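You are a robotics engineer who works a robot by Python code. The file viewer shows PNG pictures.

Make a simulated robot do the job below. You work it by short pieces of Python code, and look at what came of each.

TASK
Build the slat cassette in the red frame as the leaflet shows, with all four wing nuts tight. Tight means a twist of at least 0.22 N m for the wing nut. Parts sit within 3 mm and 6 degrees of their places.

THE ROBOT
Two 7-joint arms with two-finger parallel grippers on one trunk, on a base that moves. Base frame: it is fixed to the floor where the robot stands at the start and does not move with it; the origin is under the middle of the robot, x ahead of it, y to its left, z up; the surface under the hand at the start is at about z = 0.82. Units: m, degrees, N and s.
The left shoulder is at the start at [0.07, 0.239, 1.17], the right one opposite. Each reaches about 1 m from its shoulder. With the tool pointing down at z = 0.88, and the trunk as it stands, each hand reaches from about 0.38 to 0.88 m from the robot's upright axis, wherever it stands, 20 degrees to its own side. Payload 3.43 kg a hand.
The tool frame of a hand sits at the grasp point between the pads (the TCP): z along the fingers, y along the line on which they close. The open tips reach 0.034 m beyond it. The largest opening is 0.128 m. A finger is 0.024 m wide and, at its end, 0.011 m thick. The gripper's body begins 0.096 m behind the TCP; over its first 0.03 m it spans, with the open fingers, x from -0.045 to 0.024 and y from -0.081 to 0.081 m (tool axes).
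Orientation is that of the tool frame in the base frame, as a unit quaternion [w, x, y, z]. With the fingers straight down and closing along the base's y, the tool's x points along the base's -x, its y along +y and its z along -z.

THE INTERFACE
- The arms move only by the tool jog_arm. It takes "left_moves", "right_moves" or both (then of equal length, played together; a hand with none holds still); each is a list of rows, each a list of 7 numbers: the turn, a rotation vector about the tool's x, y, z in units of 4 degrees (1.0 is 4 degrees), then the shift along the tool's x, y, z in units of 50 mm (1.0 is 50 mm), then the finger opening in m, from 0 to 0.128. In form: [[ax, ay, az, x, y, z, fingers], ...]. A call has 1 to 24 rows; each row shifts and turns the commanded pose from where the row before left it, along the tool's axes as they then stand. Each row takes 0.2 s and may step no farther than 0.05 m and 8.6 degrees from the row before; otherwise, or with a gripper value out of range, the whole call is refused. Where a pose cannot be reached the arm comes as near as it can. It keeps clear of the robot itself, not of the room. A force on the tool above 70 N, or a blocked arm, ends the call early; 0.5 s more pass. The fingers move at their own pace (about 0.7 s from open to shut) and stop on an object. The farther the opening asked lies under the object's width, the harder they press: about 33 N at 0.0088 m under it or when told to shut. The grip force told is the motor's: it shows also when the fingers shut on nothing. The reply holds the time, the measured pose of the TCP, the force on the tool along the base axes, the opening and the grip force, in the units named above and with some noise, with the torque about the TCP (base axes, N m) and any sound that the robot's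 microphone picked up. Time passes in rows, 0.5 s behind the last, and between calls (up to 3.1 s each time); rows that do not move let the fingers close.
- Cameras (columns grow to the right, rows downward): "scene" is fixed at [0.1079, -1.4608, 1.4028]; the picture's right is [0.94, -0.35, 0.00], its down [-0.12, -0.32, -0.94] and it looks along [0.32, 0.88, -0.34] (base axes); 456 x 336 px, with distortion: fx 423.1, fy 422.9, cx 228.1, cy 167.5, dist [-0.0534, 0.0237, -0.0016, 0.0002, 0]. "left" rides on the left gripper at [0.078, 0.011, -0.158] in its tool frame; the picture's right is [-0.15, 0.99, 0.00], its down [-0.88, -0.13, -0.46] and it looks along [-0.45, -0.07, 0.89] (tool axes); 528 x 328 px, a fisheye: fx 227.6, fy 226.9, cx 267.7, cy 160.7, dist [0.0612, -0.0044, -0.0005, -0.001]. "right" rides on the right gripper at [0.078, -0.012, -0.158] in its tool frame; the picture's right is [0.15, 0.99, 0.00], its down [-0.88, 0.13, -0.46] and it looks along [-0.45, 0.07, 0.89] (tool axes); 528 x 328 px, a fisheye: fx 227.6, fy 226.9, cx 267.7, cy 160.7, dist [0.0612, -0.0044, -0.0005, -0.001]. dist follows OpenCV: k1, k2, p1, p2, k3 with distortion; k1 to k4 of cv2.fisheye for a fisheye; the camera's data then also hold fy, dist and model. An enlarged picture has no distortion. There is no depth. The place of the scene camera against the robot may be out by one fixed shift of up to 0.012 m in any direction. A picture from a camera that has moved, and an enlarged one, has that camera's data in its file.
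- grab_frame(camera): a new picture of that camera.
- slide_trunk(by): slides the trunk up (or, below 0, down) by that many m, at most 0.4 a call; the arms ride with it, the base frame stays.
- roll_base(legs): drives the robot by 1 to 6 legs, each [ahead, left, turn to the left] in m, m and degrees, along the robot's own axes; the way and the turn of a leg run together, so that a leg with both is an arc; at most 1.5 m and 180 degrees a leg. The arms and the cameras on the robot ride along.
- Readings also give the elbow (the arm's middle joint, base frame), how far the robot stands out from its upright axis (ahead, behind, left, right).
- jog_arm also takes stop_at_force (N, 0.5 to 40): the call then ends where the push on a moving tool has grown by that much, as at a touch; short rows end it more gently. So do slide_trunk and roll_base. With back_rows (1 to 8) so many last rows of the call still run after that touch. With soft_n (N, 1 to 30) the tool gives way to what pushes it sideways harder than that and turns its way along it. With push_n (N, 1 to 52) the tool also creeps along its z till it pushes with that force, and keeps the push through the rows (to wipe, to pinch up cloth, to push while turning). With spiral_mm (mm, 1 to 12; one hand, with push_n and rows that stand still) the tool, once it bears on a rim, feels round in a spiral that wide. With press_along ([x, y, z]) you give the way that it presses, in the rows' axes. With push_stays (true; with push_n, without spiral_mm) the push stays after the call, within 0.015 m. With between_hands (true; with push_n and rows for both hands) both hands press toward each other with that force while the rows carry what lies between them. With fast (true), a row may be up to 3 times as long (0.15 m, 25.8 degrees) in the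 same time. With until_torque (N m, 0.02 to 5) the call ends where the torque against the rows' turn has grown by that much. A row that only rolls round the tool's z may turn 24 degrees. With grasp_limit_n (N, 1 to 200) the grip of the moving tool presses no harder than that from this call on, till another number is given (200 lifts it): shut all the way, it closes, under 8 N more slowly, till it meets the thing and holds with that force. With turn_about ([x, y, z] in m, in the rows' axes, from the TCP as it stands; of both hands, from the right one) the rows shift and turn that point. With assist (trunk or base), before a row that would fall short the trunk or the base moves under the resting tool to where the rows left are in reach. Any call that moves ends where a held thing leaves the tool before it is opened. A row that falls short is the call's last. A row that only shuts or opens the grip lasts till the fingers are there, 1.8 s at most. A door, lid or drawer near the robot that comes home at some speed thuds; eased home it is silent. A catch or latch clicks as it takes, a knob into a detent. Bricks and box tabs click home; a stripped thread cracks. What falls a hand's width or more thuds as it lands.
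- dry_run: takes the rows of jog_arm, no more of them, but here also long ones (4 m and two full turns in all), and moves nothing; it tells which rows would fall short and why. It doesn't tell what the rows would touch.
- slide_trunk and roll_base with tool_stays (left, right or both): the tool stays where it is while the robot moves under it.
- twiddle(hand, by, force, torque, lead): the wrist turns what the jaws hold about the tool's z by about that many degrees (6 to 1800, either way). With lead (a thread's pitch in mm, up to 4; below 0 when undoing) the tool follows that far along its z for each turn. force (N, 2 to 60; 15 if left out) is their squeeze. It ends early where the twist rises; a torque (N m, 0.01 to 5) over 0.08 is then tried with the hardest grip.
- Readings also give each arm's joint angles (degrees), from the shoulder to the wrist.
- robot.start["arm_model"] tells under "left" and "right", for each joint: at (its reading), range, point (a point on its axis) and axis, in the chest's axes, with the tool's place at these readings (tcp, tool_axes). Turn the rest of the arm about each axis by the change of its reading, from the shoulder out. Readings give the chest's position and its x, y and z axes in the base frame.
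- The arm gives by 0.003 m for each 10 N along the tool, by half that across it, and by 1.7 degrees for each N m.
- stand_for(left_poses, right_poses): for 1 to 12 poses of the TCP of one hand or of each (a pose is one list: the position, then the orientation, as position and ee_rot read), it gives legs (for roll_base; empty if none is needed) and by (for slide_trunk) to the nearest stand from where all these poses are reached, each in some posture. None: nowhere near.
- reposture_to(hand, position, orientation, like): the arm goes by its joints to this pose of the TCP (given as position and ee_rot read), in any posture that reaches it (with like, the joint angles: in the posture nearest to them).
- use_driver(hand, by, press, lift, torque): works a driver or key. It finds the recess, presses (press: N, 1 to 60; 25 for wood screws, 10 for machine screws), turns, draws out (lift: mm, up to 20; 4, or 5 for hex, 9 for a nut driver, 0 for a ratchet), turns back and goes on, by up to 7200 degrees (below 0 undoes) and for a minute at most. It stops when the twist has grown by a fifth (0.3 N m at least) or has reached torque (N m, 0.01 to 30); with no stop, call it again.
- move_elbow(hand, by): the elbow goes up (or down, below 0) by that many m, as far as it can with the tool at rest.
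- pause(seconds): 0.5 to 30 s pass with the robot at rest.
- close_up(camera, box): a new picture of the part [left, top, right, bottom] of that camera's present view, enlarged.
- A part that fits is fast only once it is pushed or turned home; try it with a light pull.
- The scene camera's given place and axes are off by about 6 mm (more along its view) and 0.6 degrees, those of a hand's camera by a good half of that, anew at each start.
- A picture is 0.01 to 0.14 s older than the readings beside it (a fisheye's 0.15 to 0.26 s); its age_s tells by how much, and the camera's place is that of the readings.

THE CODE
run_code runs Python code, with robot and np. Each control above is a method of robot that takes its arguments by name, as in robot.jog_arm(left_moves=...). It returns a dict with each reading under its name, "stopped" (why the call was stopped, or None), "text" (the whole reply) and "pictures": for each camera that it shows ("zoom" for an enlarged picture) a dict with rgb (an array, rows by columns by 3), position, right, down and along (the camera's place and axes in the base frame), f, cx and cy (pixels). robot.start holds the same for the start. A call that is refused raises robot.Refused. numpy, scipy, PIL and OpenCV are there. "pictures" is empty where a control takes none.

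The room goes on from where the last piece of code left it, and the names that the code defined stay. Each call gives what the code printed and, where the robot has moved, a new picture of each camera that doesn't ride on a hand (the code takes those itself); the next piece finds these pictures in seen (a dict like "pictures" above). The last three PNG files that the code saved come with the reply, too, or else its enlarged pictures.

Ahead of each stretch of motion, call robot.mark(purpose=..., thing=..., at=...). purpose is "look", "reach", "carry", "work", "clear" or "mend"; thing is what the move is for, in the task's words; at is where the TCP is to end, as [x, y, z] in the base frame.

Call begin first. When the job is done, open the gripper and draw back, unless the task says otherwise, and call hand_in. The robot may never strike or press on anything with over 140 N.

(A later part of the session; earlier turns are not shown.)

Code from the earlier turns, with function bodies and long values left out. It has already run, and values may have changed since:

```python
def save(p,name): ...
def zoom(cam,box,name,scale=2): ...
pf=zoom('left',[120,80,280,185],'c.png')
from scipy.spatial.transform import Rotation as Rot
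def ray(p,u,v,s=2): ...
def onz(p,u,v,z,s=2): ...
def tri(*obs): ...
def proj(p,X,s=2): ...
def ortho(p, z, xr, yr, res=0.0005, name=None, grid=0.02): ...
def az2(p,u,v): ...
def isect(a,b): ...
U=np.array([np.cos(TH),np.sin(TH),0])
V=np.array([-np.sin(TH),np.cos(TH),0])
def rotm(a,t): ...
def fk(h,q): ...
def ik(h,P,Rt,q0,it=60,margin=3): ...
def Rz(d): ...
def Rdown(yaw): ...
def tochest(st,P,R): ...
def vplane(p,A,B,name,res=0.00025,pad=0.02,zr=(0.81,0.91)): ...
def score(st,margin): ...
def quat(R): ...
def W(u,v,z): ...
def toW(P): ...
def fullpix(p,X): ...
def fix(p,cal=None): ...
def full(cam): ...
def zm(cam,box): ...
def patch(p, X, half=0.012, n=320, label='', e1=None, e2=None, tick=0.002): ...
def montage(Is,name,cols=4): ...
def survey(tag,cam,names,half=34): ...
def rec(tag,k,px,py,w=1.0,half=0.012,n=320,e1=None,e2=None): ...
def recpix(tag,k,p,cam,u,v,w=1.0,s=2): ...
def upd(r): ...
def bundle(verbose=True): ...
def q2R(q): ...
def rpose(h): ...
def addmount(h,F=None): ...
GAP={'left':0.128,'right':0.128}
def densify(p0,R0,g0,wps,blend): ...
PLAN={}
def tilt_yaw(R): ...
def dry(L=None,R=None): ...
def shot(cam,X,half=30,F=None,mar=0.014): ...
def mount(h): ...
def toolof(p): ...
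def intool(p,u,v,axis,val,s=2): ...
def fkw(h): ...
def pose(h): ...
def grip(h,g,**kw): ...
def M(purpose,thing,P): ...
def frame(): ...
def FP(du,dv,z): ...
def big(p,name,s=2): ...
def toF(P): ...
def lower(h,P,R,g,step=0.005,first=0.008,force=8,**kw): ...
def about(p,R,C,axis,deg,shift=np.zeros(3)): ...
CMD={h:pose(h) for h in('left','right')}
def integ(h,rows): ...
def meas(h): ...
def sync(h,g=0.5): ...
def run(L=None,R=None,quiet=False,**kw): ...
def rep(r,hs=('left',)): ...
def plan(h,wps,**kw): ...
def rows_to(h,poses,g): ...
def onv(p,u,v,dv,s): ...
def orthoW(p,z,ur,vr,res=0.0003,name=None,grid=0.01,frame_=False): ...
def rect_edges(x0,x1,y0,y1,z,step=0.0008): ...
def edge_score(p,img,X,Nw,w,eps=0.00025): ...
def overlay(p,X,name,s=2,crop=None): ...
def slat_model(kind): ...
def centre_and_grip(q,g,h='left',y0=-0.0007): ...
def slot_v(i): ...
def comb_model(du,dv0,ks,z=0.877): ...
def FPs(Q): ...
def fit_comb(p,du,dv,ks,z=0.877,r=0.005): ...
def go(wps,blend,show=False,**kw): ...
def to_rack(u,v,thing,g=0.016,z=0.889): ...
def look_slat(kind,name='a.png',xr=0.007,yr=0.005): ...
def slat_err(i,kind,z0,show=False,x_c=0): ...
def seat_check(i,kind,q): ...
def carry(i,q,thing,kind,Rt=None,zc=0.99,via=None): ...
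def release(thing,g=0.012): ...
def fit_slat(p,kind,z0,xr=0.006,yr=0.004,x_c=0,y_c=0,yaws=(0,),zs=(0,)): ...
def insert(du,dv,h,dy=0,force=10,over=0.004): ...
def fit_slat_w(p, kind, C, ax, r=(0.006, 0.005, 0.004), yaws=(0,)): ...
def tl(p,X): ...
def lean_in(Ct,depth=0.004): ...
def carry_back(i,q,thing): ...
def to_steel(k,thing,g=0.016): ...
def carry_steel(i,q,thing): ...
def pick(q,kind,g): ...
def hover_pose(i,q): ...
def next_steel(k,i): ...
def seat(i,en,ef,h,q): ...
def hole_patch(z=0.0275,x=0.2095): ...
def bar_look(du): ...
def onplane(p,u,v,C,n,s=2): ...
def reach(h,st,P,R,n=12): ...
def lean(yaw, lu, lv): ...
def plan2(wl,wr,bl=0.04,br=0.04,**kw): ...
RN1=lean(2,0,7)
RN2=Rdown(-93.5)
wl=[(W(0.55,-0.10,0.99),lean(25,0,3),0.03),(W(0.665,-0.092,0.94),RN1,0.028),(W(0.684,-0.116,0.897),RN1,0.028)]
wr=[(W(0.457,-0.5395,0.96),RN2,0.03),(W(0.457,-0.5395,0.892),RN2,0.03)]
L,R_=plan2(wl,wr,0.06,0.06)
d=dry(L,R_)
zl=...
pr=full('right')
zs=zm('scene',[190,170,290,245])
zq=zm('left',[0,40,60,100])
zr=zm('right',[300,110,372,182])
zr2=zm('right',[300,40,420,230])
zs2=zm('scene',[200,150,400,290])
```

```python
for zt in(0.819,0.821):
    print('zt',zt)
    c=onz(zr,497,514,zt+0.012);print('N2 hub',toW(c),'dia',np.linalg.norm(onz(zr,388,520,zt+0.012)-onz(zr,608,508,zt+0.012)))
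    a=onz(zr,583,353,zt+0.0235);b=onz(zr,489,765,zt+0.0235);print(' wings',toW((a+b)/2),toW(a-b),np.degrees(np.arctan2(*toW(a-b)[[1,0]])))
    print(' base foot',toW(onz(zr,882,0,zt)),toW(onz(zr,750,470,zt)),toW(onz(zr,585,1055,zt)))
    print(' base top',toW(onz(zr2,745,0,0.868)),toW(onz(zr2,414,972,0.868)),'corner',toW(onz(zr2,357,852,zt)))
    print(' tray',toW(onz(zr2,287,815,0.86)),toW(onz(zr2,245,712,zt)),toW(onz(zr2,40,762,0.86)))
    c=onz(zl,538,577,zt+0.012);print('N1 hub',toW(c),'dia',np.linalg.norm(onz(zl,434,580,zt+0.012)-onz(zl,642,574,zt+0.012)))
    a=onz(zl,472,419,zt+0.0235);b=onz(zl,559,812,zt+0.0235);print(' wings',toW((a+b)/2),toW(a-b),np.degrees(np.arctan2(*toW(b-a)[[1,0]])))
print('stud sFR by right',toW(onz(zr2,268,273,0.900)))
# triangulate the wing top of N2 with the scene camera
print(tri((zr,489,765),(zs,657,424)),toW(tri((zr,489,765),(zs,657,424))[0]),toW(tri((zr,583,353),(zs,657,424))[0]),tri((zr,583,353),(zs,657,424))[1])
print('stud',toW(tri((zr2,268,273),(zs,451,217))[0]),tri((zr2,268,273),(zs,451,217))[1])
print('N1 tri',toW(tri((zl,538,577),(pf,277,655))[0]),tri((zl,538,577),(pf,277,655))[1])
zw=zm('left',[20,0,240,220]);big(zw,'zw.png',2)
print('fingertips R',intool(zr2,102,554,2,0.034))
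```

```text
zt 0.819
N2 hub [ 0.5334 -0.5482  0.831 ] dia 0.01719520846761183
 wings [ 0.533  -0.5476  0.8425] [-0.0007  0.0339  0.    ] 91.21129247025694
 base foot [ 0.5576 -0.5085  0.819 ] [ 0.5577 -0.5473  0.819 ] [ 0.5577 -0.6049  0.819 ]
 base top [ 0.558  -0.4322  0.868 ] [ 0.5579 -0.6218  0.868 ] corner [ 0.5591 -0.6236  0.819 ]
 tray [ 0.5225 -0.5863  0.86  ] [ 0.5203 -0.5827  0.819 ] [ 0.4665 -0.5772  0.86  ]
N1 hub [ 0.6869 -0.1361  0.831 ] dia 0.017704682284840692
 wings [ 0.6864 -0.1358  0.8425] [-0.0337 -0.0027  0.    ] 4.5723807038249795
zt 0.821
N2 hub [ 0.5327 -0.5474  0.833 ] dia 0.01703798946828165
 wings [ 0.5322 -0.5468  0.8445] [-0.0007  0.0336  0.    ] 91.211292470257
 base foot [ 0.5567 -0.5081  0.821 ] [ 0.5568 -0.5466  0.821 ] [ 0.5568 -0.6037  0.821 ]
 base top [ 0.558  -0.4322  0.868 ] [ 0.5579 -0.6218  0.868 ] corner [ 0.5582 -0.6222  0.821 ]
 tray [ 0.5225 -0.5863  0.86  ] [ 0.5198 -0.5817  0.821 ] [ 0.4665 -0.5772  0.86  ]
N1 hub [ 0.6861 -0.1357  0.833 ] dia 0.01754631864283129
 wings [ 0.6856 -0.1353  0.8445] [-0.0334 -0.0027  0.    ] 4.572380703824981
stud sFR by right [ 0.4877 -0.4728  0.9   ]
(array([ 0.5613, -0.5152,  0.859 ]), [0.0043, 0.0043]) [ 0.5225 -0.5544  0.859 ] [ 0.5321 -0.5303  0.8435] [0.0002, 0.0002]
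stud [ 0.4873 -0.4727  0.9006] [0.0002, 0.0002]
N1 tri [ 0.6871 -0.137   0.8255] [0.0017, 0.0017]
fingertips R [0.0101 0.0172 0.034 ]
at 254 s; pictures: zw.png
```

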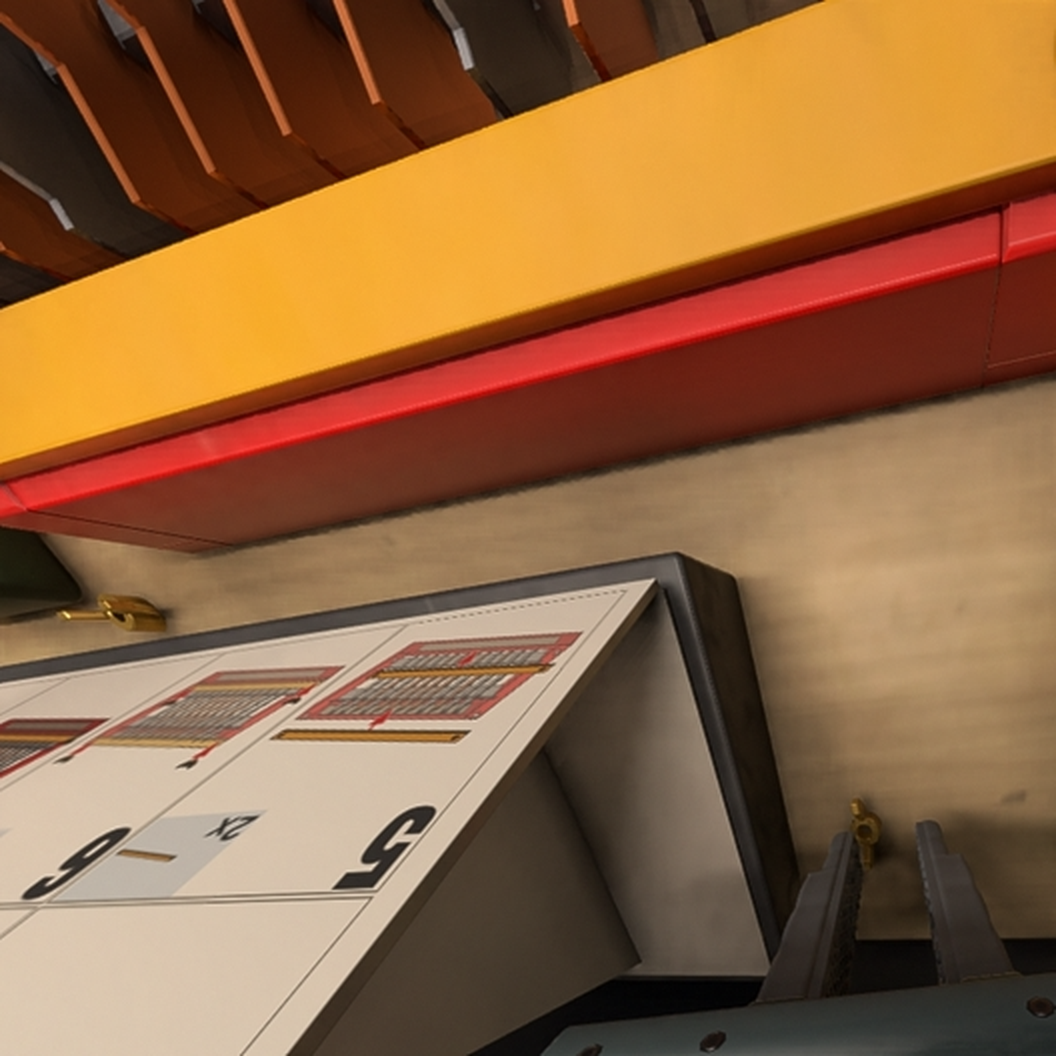

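```python
OFF={'left':np.array([0,-0.001,0.034]),'right':np.array([-0.0019,0.0013,0.034])}
def tcp_for(h,tip,R): return tip-R@OFF[h]
N1=W(0.6865,-0.1360,0.832);N2=W(0.5328,-0.5475,0.832)
RN1=lean(4.2,0,7);RN2=Rdown(-88.8)
pL=tcp_for('left',N1+V*0.001+[0,0,0.001]-RN1[:,2]*0.018,RN1)-V*0.002
pR=tcp_for('right',N2+[0,0,0.018],RN2)-U*0.0005
L,R_=plan2([(pL,RN1,0.012)],[(pR+W(-0.02,0,0.004),RN2,0.012),(pR,RN2,0.012)],0.01,0.01,v=0.025)
d=dry(L,R_)
if 'every row' in d['text']:
    M('reach','wing nuts',pR)
    r=run(L,R_)
    zl=shot('left',N1+[0,0,0.008],30,mar=0.022);big(zl,'zl.png',2)
    zr=shot('right',N2+[0,0,0.008],30,mar=0.022);big(zr,'zr.png',2)
```

```text
5 rows; every row is in reach
left cmdW [ 0.6864 -0.1297  0.8845] cmdF [0.3291 0.1335] [ 4.17  0.   -7.  ] | cam-cmd [-0.5  2.9  1.4] rd-cmd [-0.1  0.7  0.7] ang [0.12 0.11 0.12] 
   force [-0.6  1.  -1.1] T [0.01 0.01 0.  ] gap 0.0129 0.1 q [67.9, 20.6, -95.9, 47.7, -91.5, 60.9, -132.2]
right cmdW [ 0.531  -0.5456  0.884 ] cmdF [ 0.1746 -0.2828] [-88.8   0.    0. ] | cam-cmd [0.5 0.8 1.7] rd-cmd [-0.7  0.4  1.6] ang [-0.23 -0.15  0.22] 
   force [ 0.1  0.1 -0.1] T [ 0.03 -0.01  0.02] gap 0.0119 0.1 q [64.7, 24.7, -88.9, 57.2, -104.7, 69.6, -72.3]
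   t 255.7 stopped:  []
at 256 s; pictures: scene, zl.png, zr.png
```

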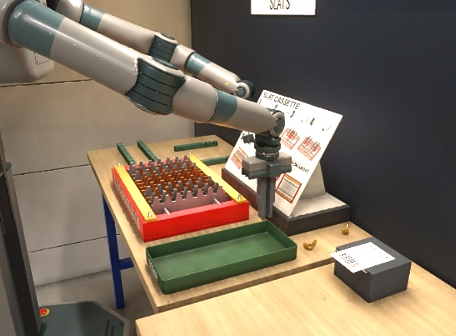

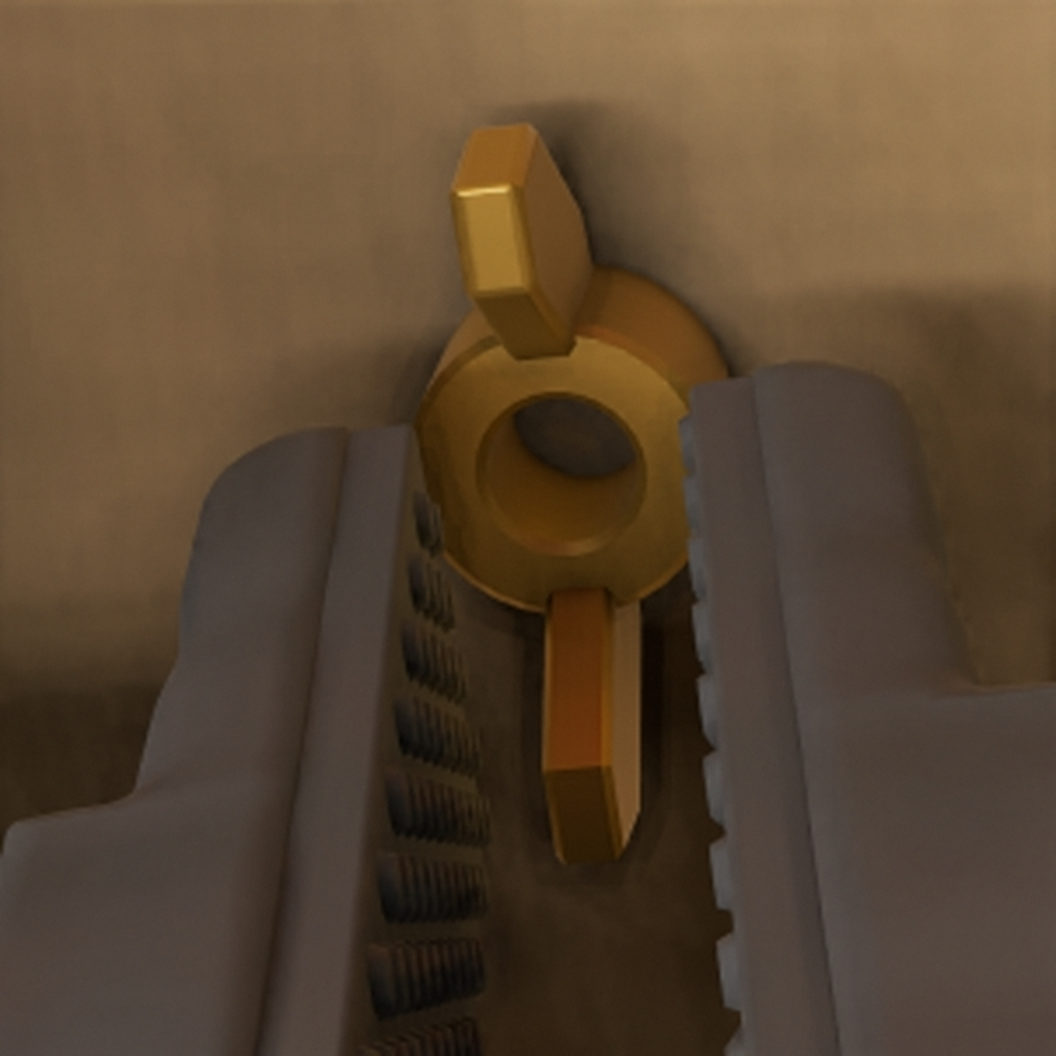

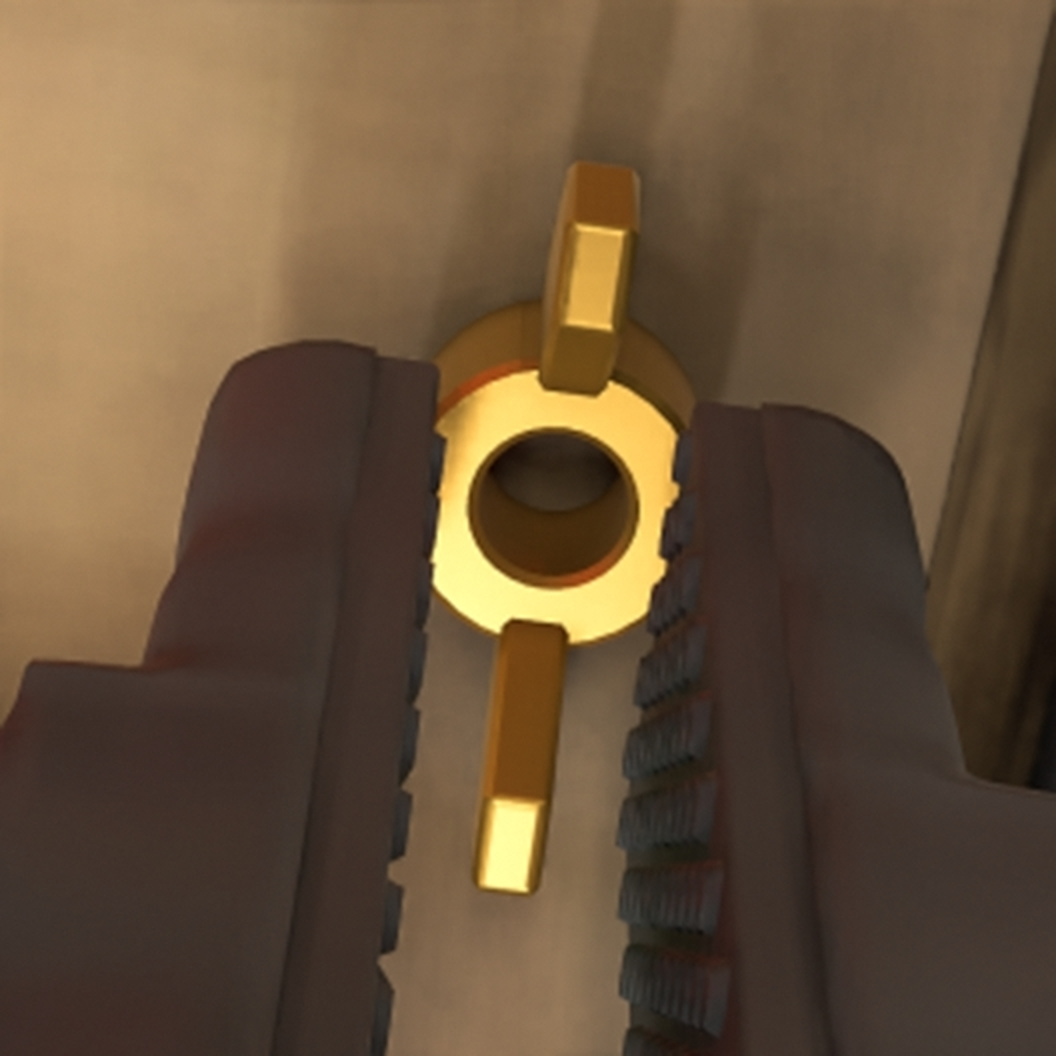

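```python
def nutfit(p,hub,w1,w2,zt=0.820):
    c=onz(p,*hub,zt+0.012);a=onz(p,*w1,zt+0.0235);b=onz(p,*w2,zt+0.0235)
    print(' hubW',toW(c),'wingsW',toW((a+b)/2),'span',np.linalg.norm(a-b).round(4),'\n tool hub',(tl(p,c)*1000).round(1),'w1',(tl(p,a)*1000).round(1),'w2',(tl(p,b)*1000).round(1))
    return c
cL=nutfit(zl,(561,474),(494,240),(585,815));print(' tips',(intool(zl,413,426,2,0.034)*1000).round(1),(intool(zl,693,384,2,0.034)*1000).round(1))
cR=nutfit(zr,(554,508),(595,277),(511,846));print(' tips',(intool(zr,437,366,2,0.034)*1000).round(1),(intool(zr,697,403,2,0.034)*1000).round(1))
```

```text
hubW [ 0.6854 -0.1352  0.832 ] wingsW [ 0.6848 -0.1348  0.8435] span 0.0339 
 tool hub [ 0.8 -1.9 54.5] w1 [18.4 -2.9 43.2] w2 [-15.5  -2.8  42.9]
 tips [11.9 -8.  34. ] [12.1  6.7 34. ]
 hubW [ 0.5334 -0.5482  0.832 ] wingsW [ 0.5332 -0.5476  0.8435] span 0.0338 
 tool hub [-3.6  2.  53.6] w1 [13.9  1.8 42.2] w2 [-19.9   2.   42.1]
 tips [10.6 -6.  34. ] [10.5  7.6 34. ]
at 256 s; pictures: none, as the robot has not moved
```

```python
def row(dx=0,dy=0,dz=0,g=0,roll=0): return [0,0,roll/4,dx/50,dy/50,dz/50,g]
Lr=[row(1.1,-0.4,4,0.012),row(0,0,4.5,0.012),row(0,0,4,0.009),row(0,0,3,0.009)]+[row(0,0,0,0.009)]*9
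Rr=[row(-1.7,1.0,4,0.012),row(0,0,4.5,0.0085),row(0,0,4,0.0085),row(0,0,2.5,0.0085)]+[row(0,0,0.9,0.0085)]*9
M('reach','wing nuts',CMD['right'][0]-[0,0,0.0196])
r=run(Lr,Rr,stop_at_force=3)
zl=shot('left',N1+[0,0,0.008],30,mar=0.022);big(zl,'zl.png',2)
zr=shot('right',N2+[0,0,0.008],30,mar=0.022);big(zr,'zr.png',2)
```

```text
left cmdW [ 0.6854 -0.132   0.8692] cmdF [0.328  0.1312] [ 4.17  0.   -7.  ] | cam-cmd [0.1 0.8 0.5] rd-cmd [-0.5  2.2 -0.9] ang [ 0.23 -0.05 -0.03] 
   force [ 0.5  0.5 -0.2] T [ 0.03  0.01 -0.04] gap 0.0099 0.0 q [66.6, 18.9, -95.7, 44.4, -91.2, 60.0, -133.9]
right cmdW [ 0.532  -0.5473  0.8655] cmdF [ 0.1757 -0.2845] [-88.8   0.    0. ] | cam-cmd [ 1.8  0.1 -0.4] rd-cmd [0.9 1.5 0.4] ang [-0.24 -0.07  0.08] 
   force [ 0.4 -0.3  2.6] T [-0.02  0.    0.  ] gap 0.0093 0.2 q [63.4, 23.0, -89.0, 53.1, -104.7, 67.8, -74.4]
   t 258.7 stopped: stopped in row 13 (right hand): the force on the tool changed by as much as was asked; the []
at 259 s; pictures: scene, zl.png, zr.png
```

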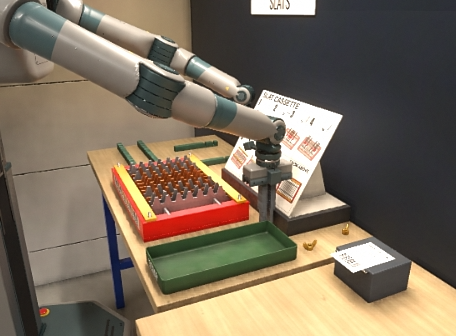

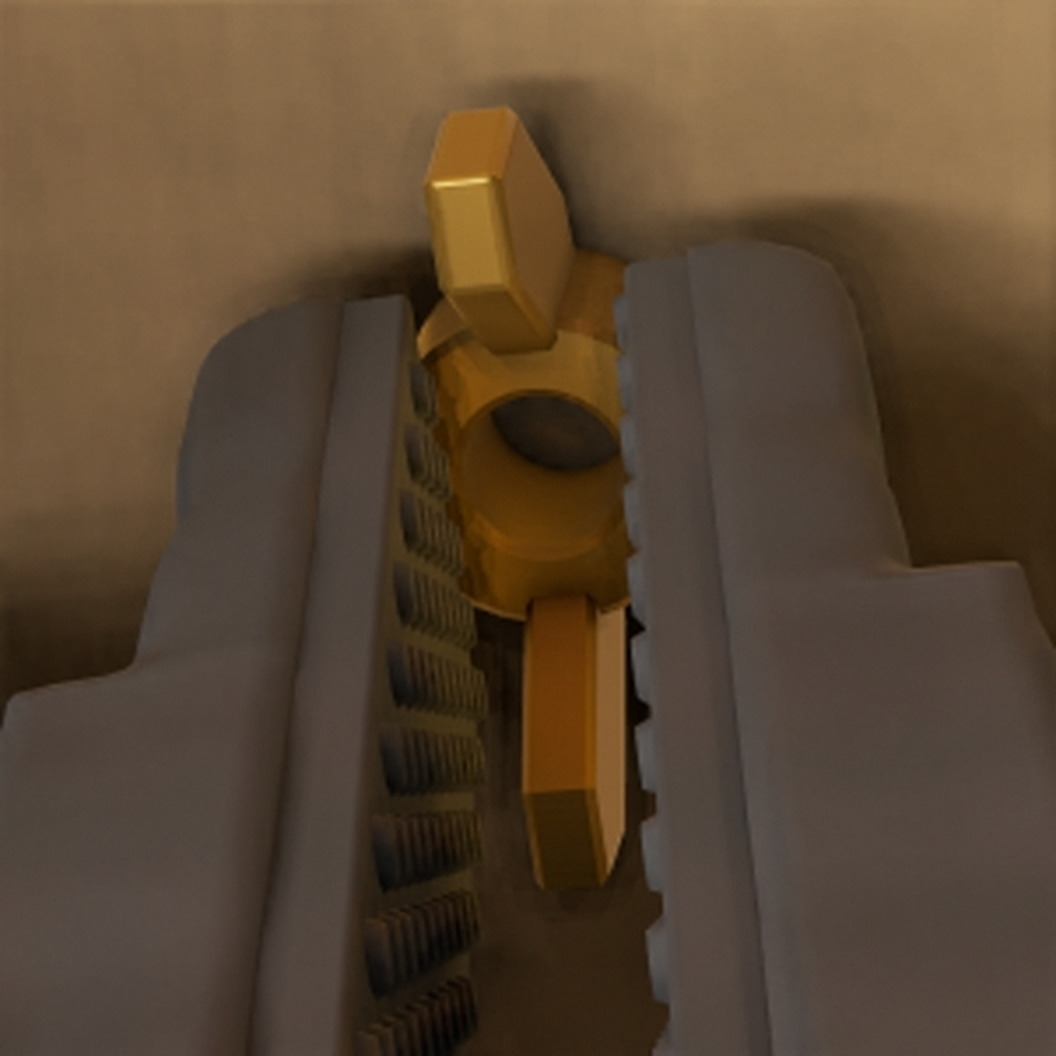

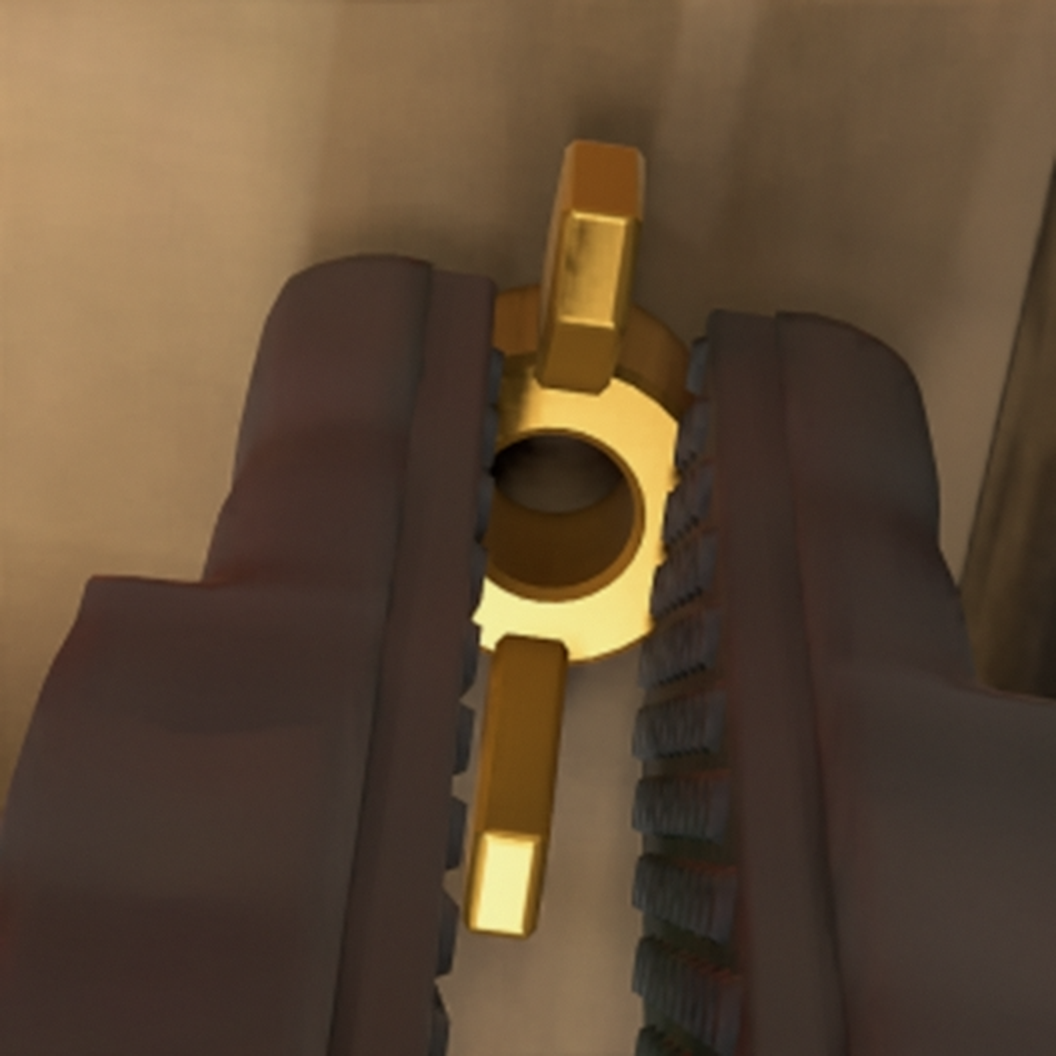

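```python
cL=nutfit(zl,(546,474),(472,235),(567,840));print(' tips',(intool(zl,406,296,2,0.034)*1000).round(1),(intool(zl,628,264,2,0.034)*1000).round(1))
cR=nutfit(zr,(553,514),(595,268),(505,884));print(' tips',(intool(zr,492,277,2,0.034)*1000).round(1),(intool(zr,711,311,2,0.034)*1000).round(1))
Lr=[row(0,0,0.9,0.009)]*8
Rr=[row(0,0,0,0.0085)]*8
M('reach','wing nut',CMD['left'][0]-[0,0,0.004])
r=run(Lr,None,stop_at_force=3)
M('reach','wing nuts',CMD['left'][0])
r=run([row(g=0)],[row(g=0)])
zl=shot('left',N1+[0,0,0.008],30,mar=0.022);big(zl,'zl.png',2)
zr=shot('right',N2+[0,0,0.008],30,mar=0.022);big(zr,'zr.png',2)
```

```text
hubW [ 0.6859 -0.1368  0.832 ] wingsW [ 0.6854 -0.1366  0.8435] span 0.0337 
 tool hub [-0.4 -1.  38.1] w1 [17.1 -2.2 26.9] w2 [-16.6  -2.2  26.5]
 tips [12.  -6.5 34. ] [12.1  5.  34. ]
 hubW [ 0.5338 -0.5486  0.832 ] wingsW [ 0.5336 -0.548   0.8435] span 0.0336 
 tool hub [-1.4 -0.  33.1] w1 [16.1 -0.3 21.6] w2 [-17.6  -0.1  21.5]
 tips [10.7 -4.9 34. ] [10.5  6.5 34. ]
left cmdW [ 0.6854 -0.1323  0.8668] cmdF [0.328  0.1309] [ 4.17  0.   -7.  ] | cam-cmd [-0.3  1.6 -0.1] rd-cmd [-0.3  2.3 -0.4] ang [0.23 0.08 0.1 ] 
   force [ 0.8 -1.1  1.9] T [ 0.03 -0.03  0.01] gap 0.0099 0.1 q [66.3, 18.6, -95.6, 43.6, -91.2, 59.8, -134.4]
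   t 260.7 stopped: stopped in row 8 (left hand): the force on the tool changed by as much as was asked; the c []
left cmdW [ 0.6854 -0.1323  0.8668] cmdF [0.328  0.1309] [ 4.17  0.   -7.  ] | cam-cmd [-0.5  1.2  0.3] rd-cmd [-0.4  2.   0. ] ang [0.23 0.07 0.17] 
   force [1.2 0.  1.2] T [ 0.03 -0.04 -0.01] gap 0.003 33.3 q [66.3, 18.6, -95.7, 43.6, -91.2, 59.9, -134.3]
right cmdW [ 0.532  -0.5473  0.8655] cmdF [ 0.1757 -0.2845] [-88.8   0.    0. ] | cam-cmd [ 1.3  1.1 -0.3] rd-cmd [0.8 1.5 0.5] ang [-0.28 -0.21  0.1 ] 
   force [-0.4  0.4  2. ] T [-0.01  0.01  0.02] gap 0.0029 33.5 q [63.4, 22.9, -88.9, 52.8, -104.5, 67.9, -74.6]
   t 261.3 stopped:  []
at 261 s; pictures: scene, zl.png, zr.png
```

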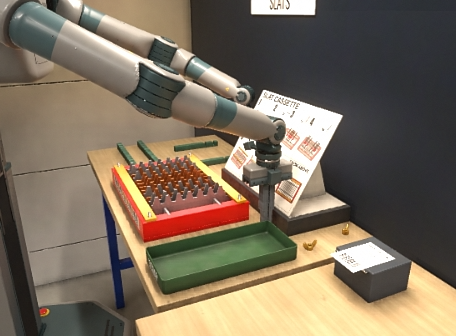

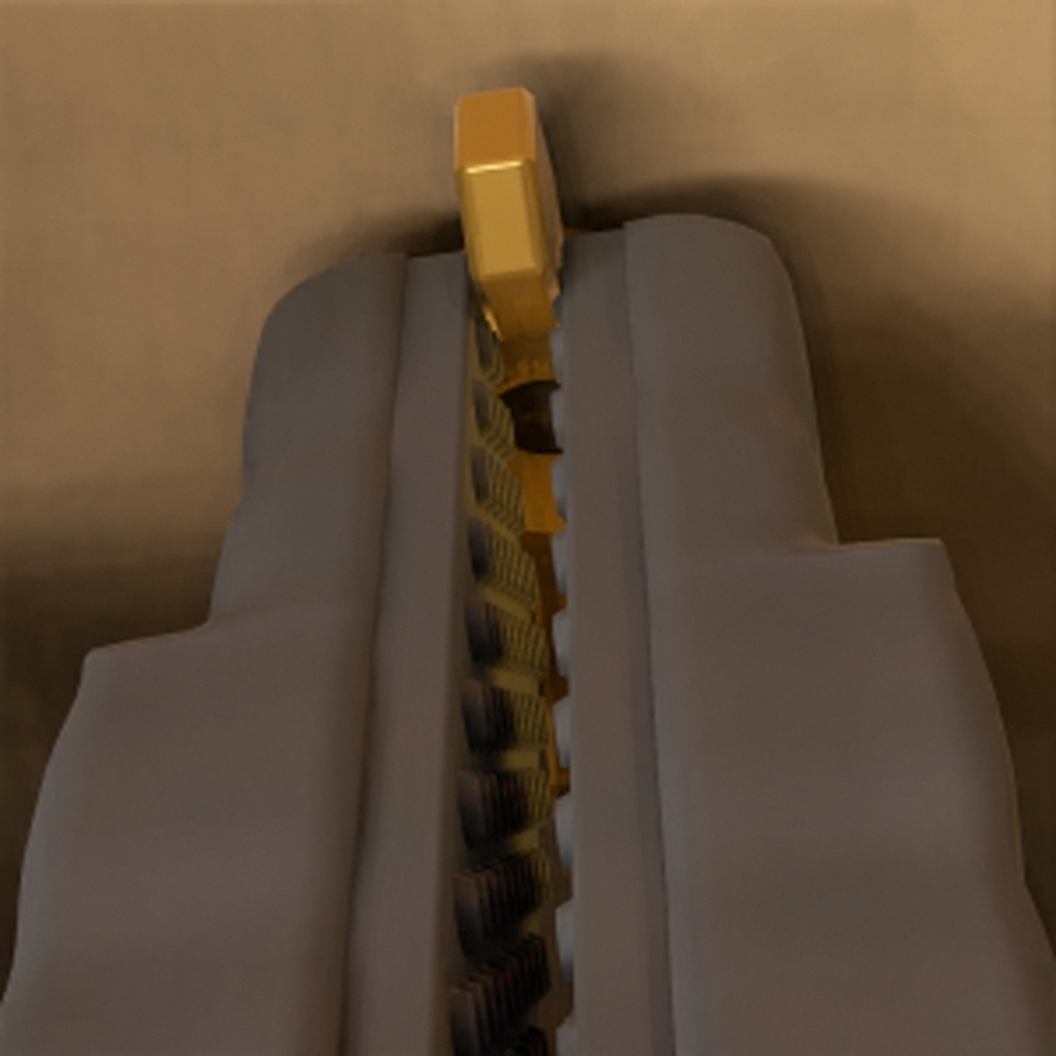

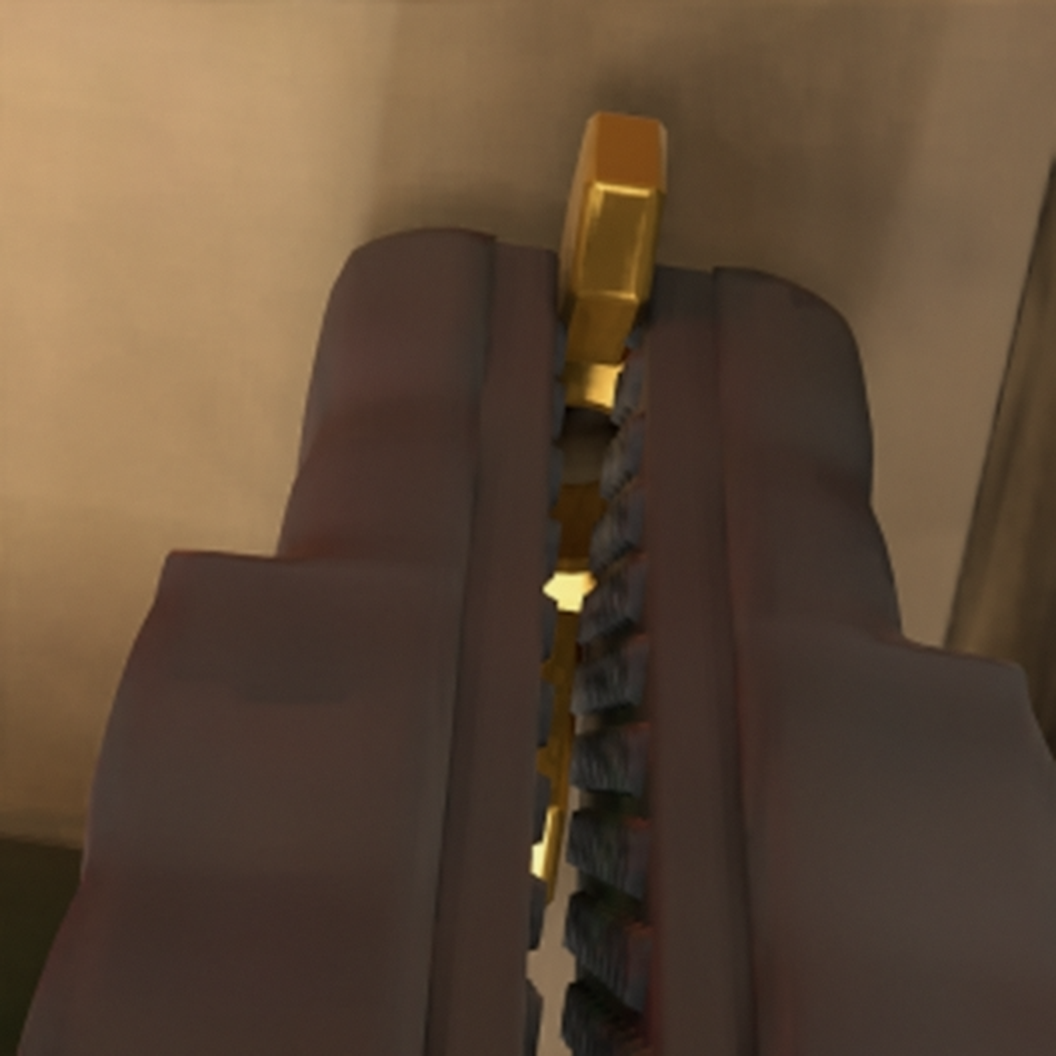

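```python
from scipy.ndimage import gaussian_filter1d
def planY(h,start,wps,v=0.042,w=14.0,n=None,e0=2.0,e1=2.5,sig=0.6):
    # start=(yaw,lu,lv); wps=[(P,yaw,lu,lv,gap)]
    p0,R0=CMD[h];K=np.array([np.r_[p0,start,GAP[h]]]+[np.r_[a[0],a[1:]] for a in wps],float)
    c=np.r_[0,np.cumsum(np.maximum(np.linalg.norm(np.diff(K[:,:3],axis=0),axis=1)/v,np.abs(np.diff(K[:,3]))/w)+1e-6)]
    T=c[-1];g=np.linspace(0,T,600);D=np.array([np.interp(g,c,K[:,j]) for j in range(7)]).T
    m=599;Dp=np.r_[2*D[0]-D[m:0:-1],D,2*D[-1]-D[-2:-m-2:-1]]
    D=gaussian_filter1d(Dp,max(0.5,sig/T*600),axis=0)[m:m+600]
    N=n or max(2,int(np.ceil(T+(e0+e1)/2)))
    t=np.linspace(0,N,N*20+1);sp=np.minimum(1,np.minimum((t+0.05)/e0,(N-t+0.05)/e1));s=np.r_[0,np.cumsum((sp[1:]+sp[:-1])/2)];s=(s/s[-1]*T)[::20]
    S=np.array([np.interp(s,g,D[:,j]) for j in range(7)]).T;S[-1]=K[-1]
    E=lean(*start).T@R0;ev=Rot.from_matrix(E).as_rotvec()
    rows=[];pp,Rp=p0,R0;path=[]
    for i,k in enumerate(S[1:]):
        R=lean(*k[3:6])@Rot.from_rotvec(ev*(1-s[i+1]/T)).as_matrix()
        rows.append([float(x) for x in np.r_[np.degrees(Rot.from_matrix(Rp.T@R).as_rotvec())/4,Rp.T@(k[:3]-pp)/0.05,np.clip(round(k[6],5),0,0.128)]]);pp,Rp=k[:3],R;path.append((pp,R))
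    PLAN[h]=path;return rows
sNL=W(0.2268,-0.0526,0.900);sNR=W(0.2258,-0.4716,0.900)
wl=[(W(0.684,-0.122,0.905),6,0,7,0),(W(0.65,-0.07,0.965),25,0,4,0),(W(0.50,-0.04,1.0),90,0,0,0),(sNL+[0,0,0.115],205,0,0,0),(sNL+[0,0,0.098],210,0,0,0)]
wr=[(W(0.529,-0.547,0.925),-88.8,0,0,0),(W(0.47,-0.535,0.985),-60,0,0,0),(sNR+[0,0,0.115],35,0,0,0),(sNR+[0,0,0.098],38,0,0,0)]
L=planY('left',(4.2,0,7),wl);R_=planY('right',(-88.8,0,0),wr,n=len(L))
print(np.array([np.r_[toW(p),tilt_yaw(R),toW(p2),tilt_yaw(R2)[0]] for (p,R),(p2,R2) in zip(PLAN['left'],PLAN['right'])]).round(3))
d=dry(L,R_)
# look at the winding room from the end pose
d=dry(L[:] if len(L)>22 else L+[row(dz=50,g=0),row(roll=330,g=0)],R_[:] if len(L)>22 else R_+[row(dz=50,g=0),row(roll=330,g=0)])
```

```text
[[   0.684   -0.129    0.877    4.921    0.      -6.95     0.532   -0.547    0.873  -88.752]
 [   0.68    -0.117    0.905    8.106    0.      -6.597    0.53    -0.547    0.893  -88.38 ]
 [   0.667   -0.096    0.935   15.624    0.      -5.481    0.524   -0.546    0.918  -86.226]
 [   0.648   -0.075    0.959   25.434    0.      -4.209    0.513   -0.544    0.939  -80.716]
 [   0.62    -0.064    0.971   37.762    0.      -3.227    0.496   -0.54     0.958  -72.685]
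 [   0.589   -0.058    0.979   51.212    0.      -2.386    0.477   -0.536    0.974  -63.91 ]
 [   0.558   -0.052    0.986   64.74     0.      -1.554    0.457   -0.531    0.984  -55.05 ]
 [   0.527   -0.046    0.994   78.258    0.      -0.742    0.434   -0.526    0.989  -46.187]
 [   0.496   -0.042    0.999   91.771   -0.      -0.157    0.412   -0.52     0.992  -37.324]
 [   0.464   -0.042    1.002  105.283   -0.      -0.007    0.389   -0.514    0.995  -28.461]
 [   0.432   -0.043    1.004  118.794   -0.      -0.       0.366   -0.508    0.998  -19.598]
 [   0.399   -0.045    1.006  132.306   -0.       0.       0.343   -0.502    1.001  -10.735]
 [   0.367   -0.046    1.007  145.818   -0.       0.       0.321   -0.496    1.003   -1.872]
 [   0.335   -0.048    1.009  159.329   -0.       0.       0.298   -0.49     1.006    6.991]
 [   0.303   -0.049    1.011  172.841   -0.      -0.       0.275   -0.484    1.009   15.839]
 [   0.271   -0.051    1.012 -173.652   -0.      -0.       0.253   -0.479    1.01    24.512]
 [   0.243   -0.052    1.011 -160.823   -0.      -0.       0.236   -0.474    1.007   32.127]
 [   0.23    -0.052    1.002 -152.801   -0.      -0.       0.228   -0.472    1.001   36.505]
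 [   0.227   -0.053    0.998 -150.       0.       0.       0.226   -0.472    0.998   38.   ]]
19 rows; left hand would fall short: row 17, 18, 19 (row 17: joint 4 at its end (1 is at the shoulder); short by 0.02 m and 8.0 degrees; the last pose is in reach with the trunk moved by -0.4 m; with assist the robot looks for a place from which the rows are in reach)
21 rows; left hand would fall short: row 17, 18, 19 (row 17: joint 4 at its end (1 is at the shoulder); short by 0.02 m and 8.0 degrees; another posture of the arm reaches the last pose; with assist the robot looks for a place from which the rows are in reach)
at 261 s; pictures: scene
```

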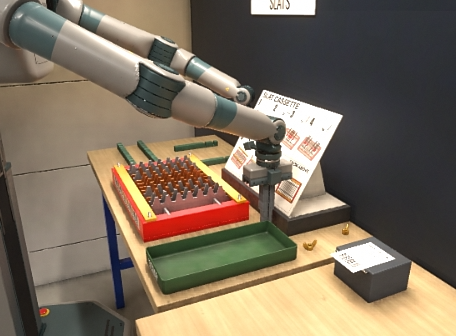

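```python
wl=[(W(0.684,-0.122,0.905),6,0,7,0),(W(0.65,-0.07,0.965),25,0,4,0),(W(0.50,-0.035,0.995),90,0,0,0),(sNL+W(0.045,0,0.085),200,0,0,0),(sNL+W(0.022,-0.012,0.070),210,0,0,0)]
L=planY('left',(4.2,0,7),wl);R_=planY('right',(-88.8,0,0),wr,n=len(L))
d=dry(L,R_)
p,R=PLAN['left'][-1];e=R.T@(sNL+[0,0,0.054]-p)*1000;print(e)
p,R=PLAN['right'][-1];e2=R.T@(sNR+[0,0,0.054]-p)*1000
d=dry(L+[row(*e,g=0),row(dz=9,g=0),row(roll=160,g=0),row(roll=160,g=0),row(dz=16,g=0)],R_+[row(*e2,g=0),row(dz=9,g=0),row(roll=160,g=0),row(roll=160,g=0),row(dz=16,g=0)])
print(d)
```

```text
19 rows; every row is in reach
[-13.0526 -21.3923  16.    ]
24 rows; every row is in reach
{'stopped': None, 'text': 'every row is in reach', 'every row is in reach': '', 'pictures': {}}
at 261 s; pictures: scene
```

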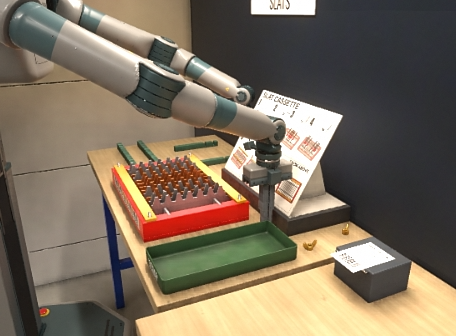

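```python
wl=[(W(0.684,-0.122,0.905),6,0,7,0),(W(0.65,-0.07,0.965),25,0,4,0),(W(0.50,-0.05,0.995),90,0,0,0),(sNL+W(0.04,-0.025,0.085),200,0,0,0),(sNL+W(0.012,-0.025,0.070),210,0,0,0)]
wr=[(W(0.529,-0.547,0.925),-88.8,0,0,0),(W(0.47,-0.535,0.985),-60,0,0,0),(sNR+W(0.04,-0.012,0.10),30,0,0,0),(sNR+W(0.018,-0.010,0.072),38,0,0,0)]
L=planY('left',(4.2,0,7),wl);R_=planY('right',(-88.8,0,0),wr,n=len(L))
d=dry(L,R_)
if 'every row' in d['text']:
    M('carry','wing nuts',PLAN['left'][-1][0])
    r=run(L,R_,fast=True)
    zl=shot('left',sNL+[0,0,0.01],40,mar=0.035);big(zl,'zl.png',2)
    zr=shot('right',sNR+[0,0,0.01],40,mar=0.035);big(zr,'zr.png',2)
    zs=shot('scene',sNR+[0,0,0.02],28);big(zs,'zs.png',2)
```

```text
19 rows; every row is in reach
left cmdW [ 0.2388 -0.0776  0.97  ] cmdF [-0.1187  0.1845] [-150.    0.   -0.] | cam-cmd [-2.8 -0.7 -2.1] rd-cmd [-0.7  0.2 -2.2] ang [ 0.01 -0.01  0.16] 
   force [ 0.3  0.1 -0.5] T [ 0.01 -0.01  0.01] gap 0.003 33.3 q [45.2, 36.4, -88.6, 140.3, -133.1, 100.5, 145.5]
right cmdW [ 0.2438 -0.4816  0.972 ] cmdF [-0.1127 -0.2195] [38.  0.  0.] | cam-cmd [1.  1.6 0.1] rd-cmd [0.6 2.  2. ] ang [-0.27 -0.25  0.4 ] 
   force [-0.2  0.8 -1. ] T [-0.   -0.01  0.  ] gap 0.0029 32.9 q [71.0, 52.6, -105.7, 127.1, -118.7, 73.3, -153.6]
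   t 266.4 stopped:  []
at 266 s; pictures: scene, zl.png, zr.png, zs.png
```

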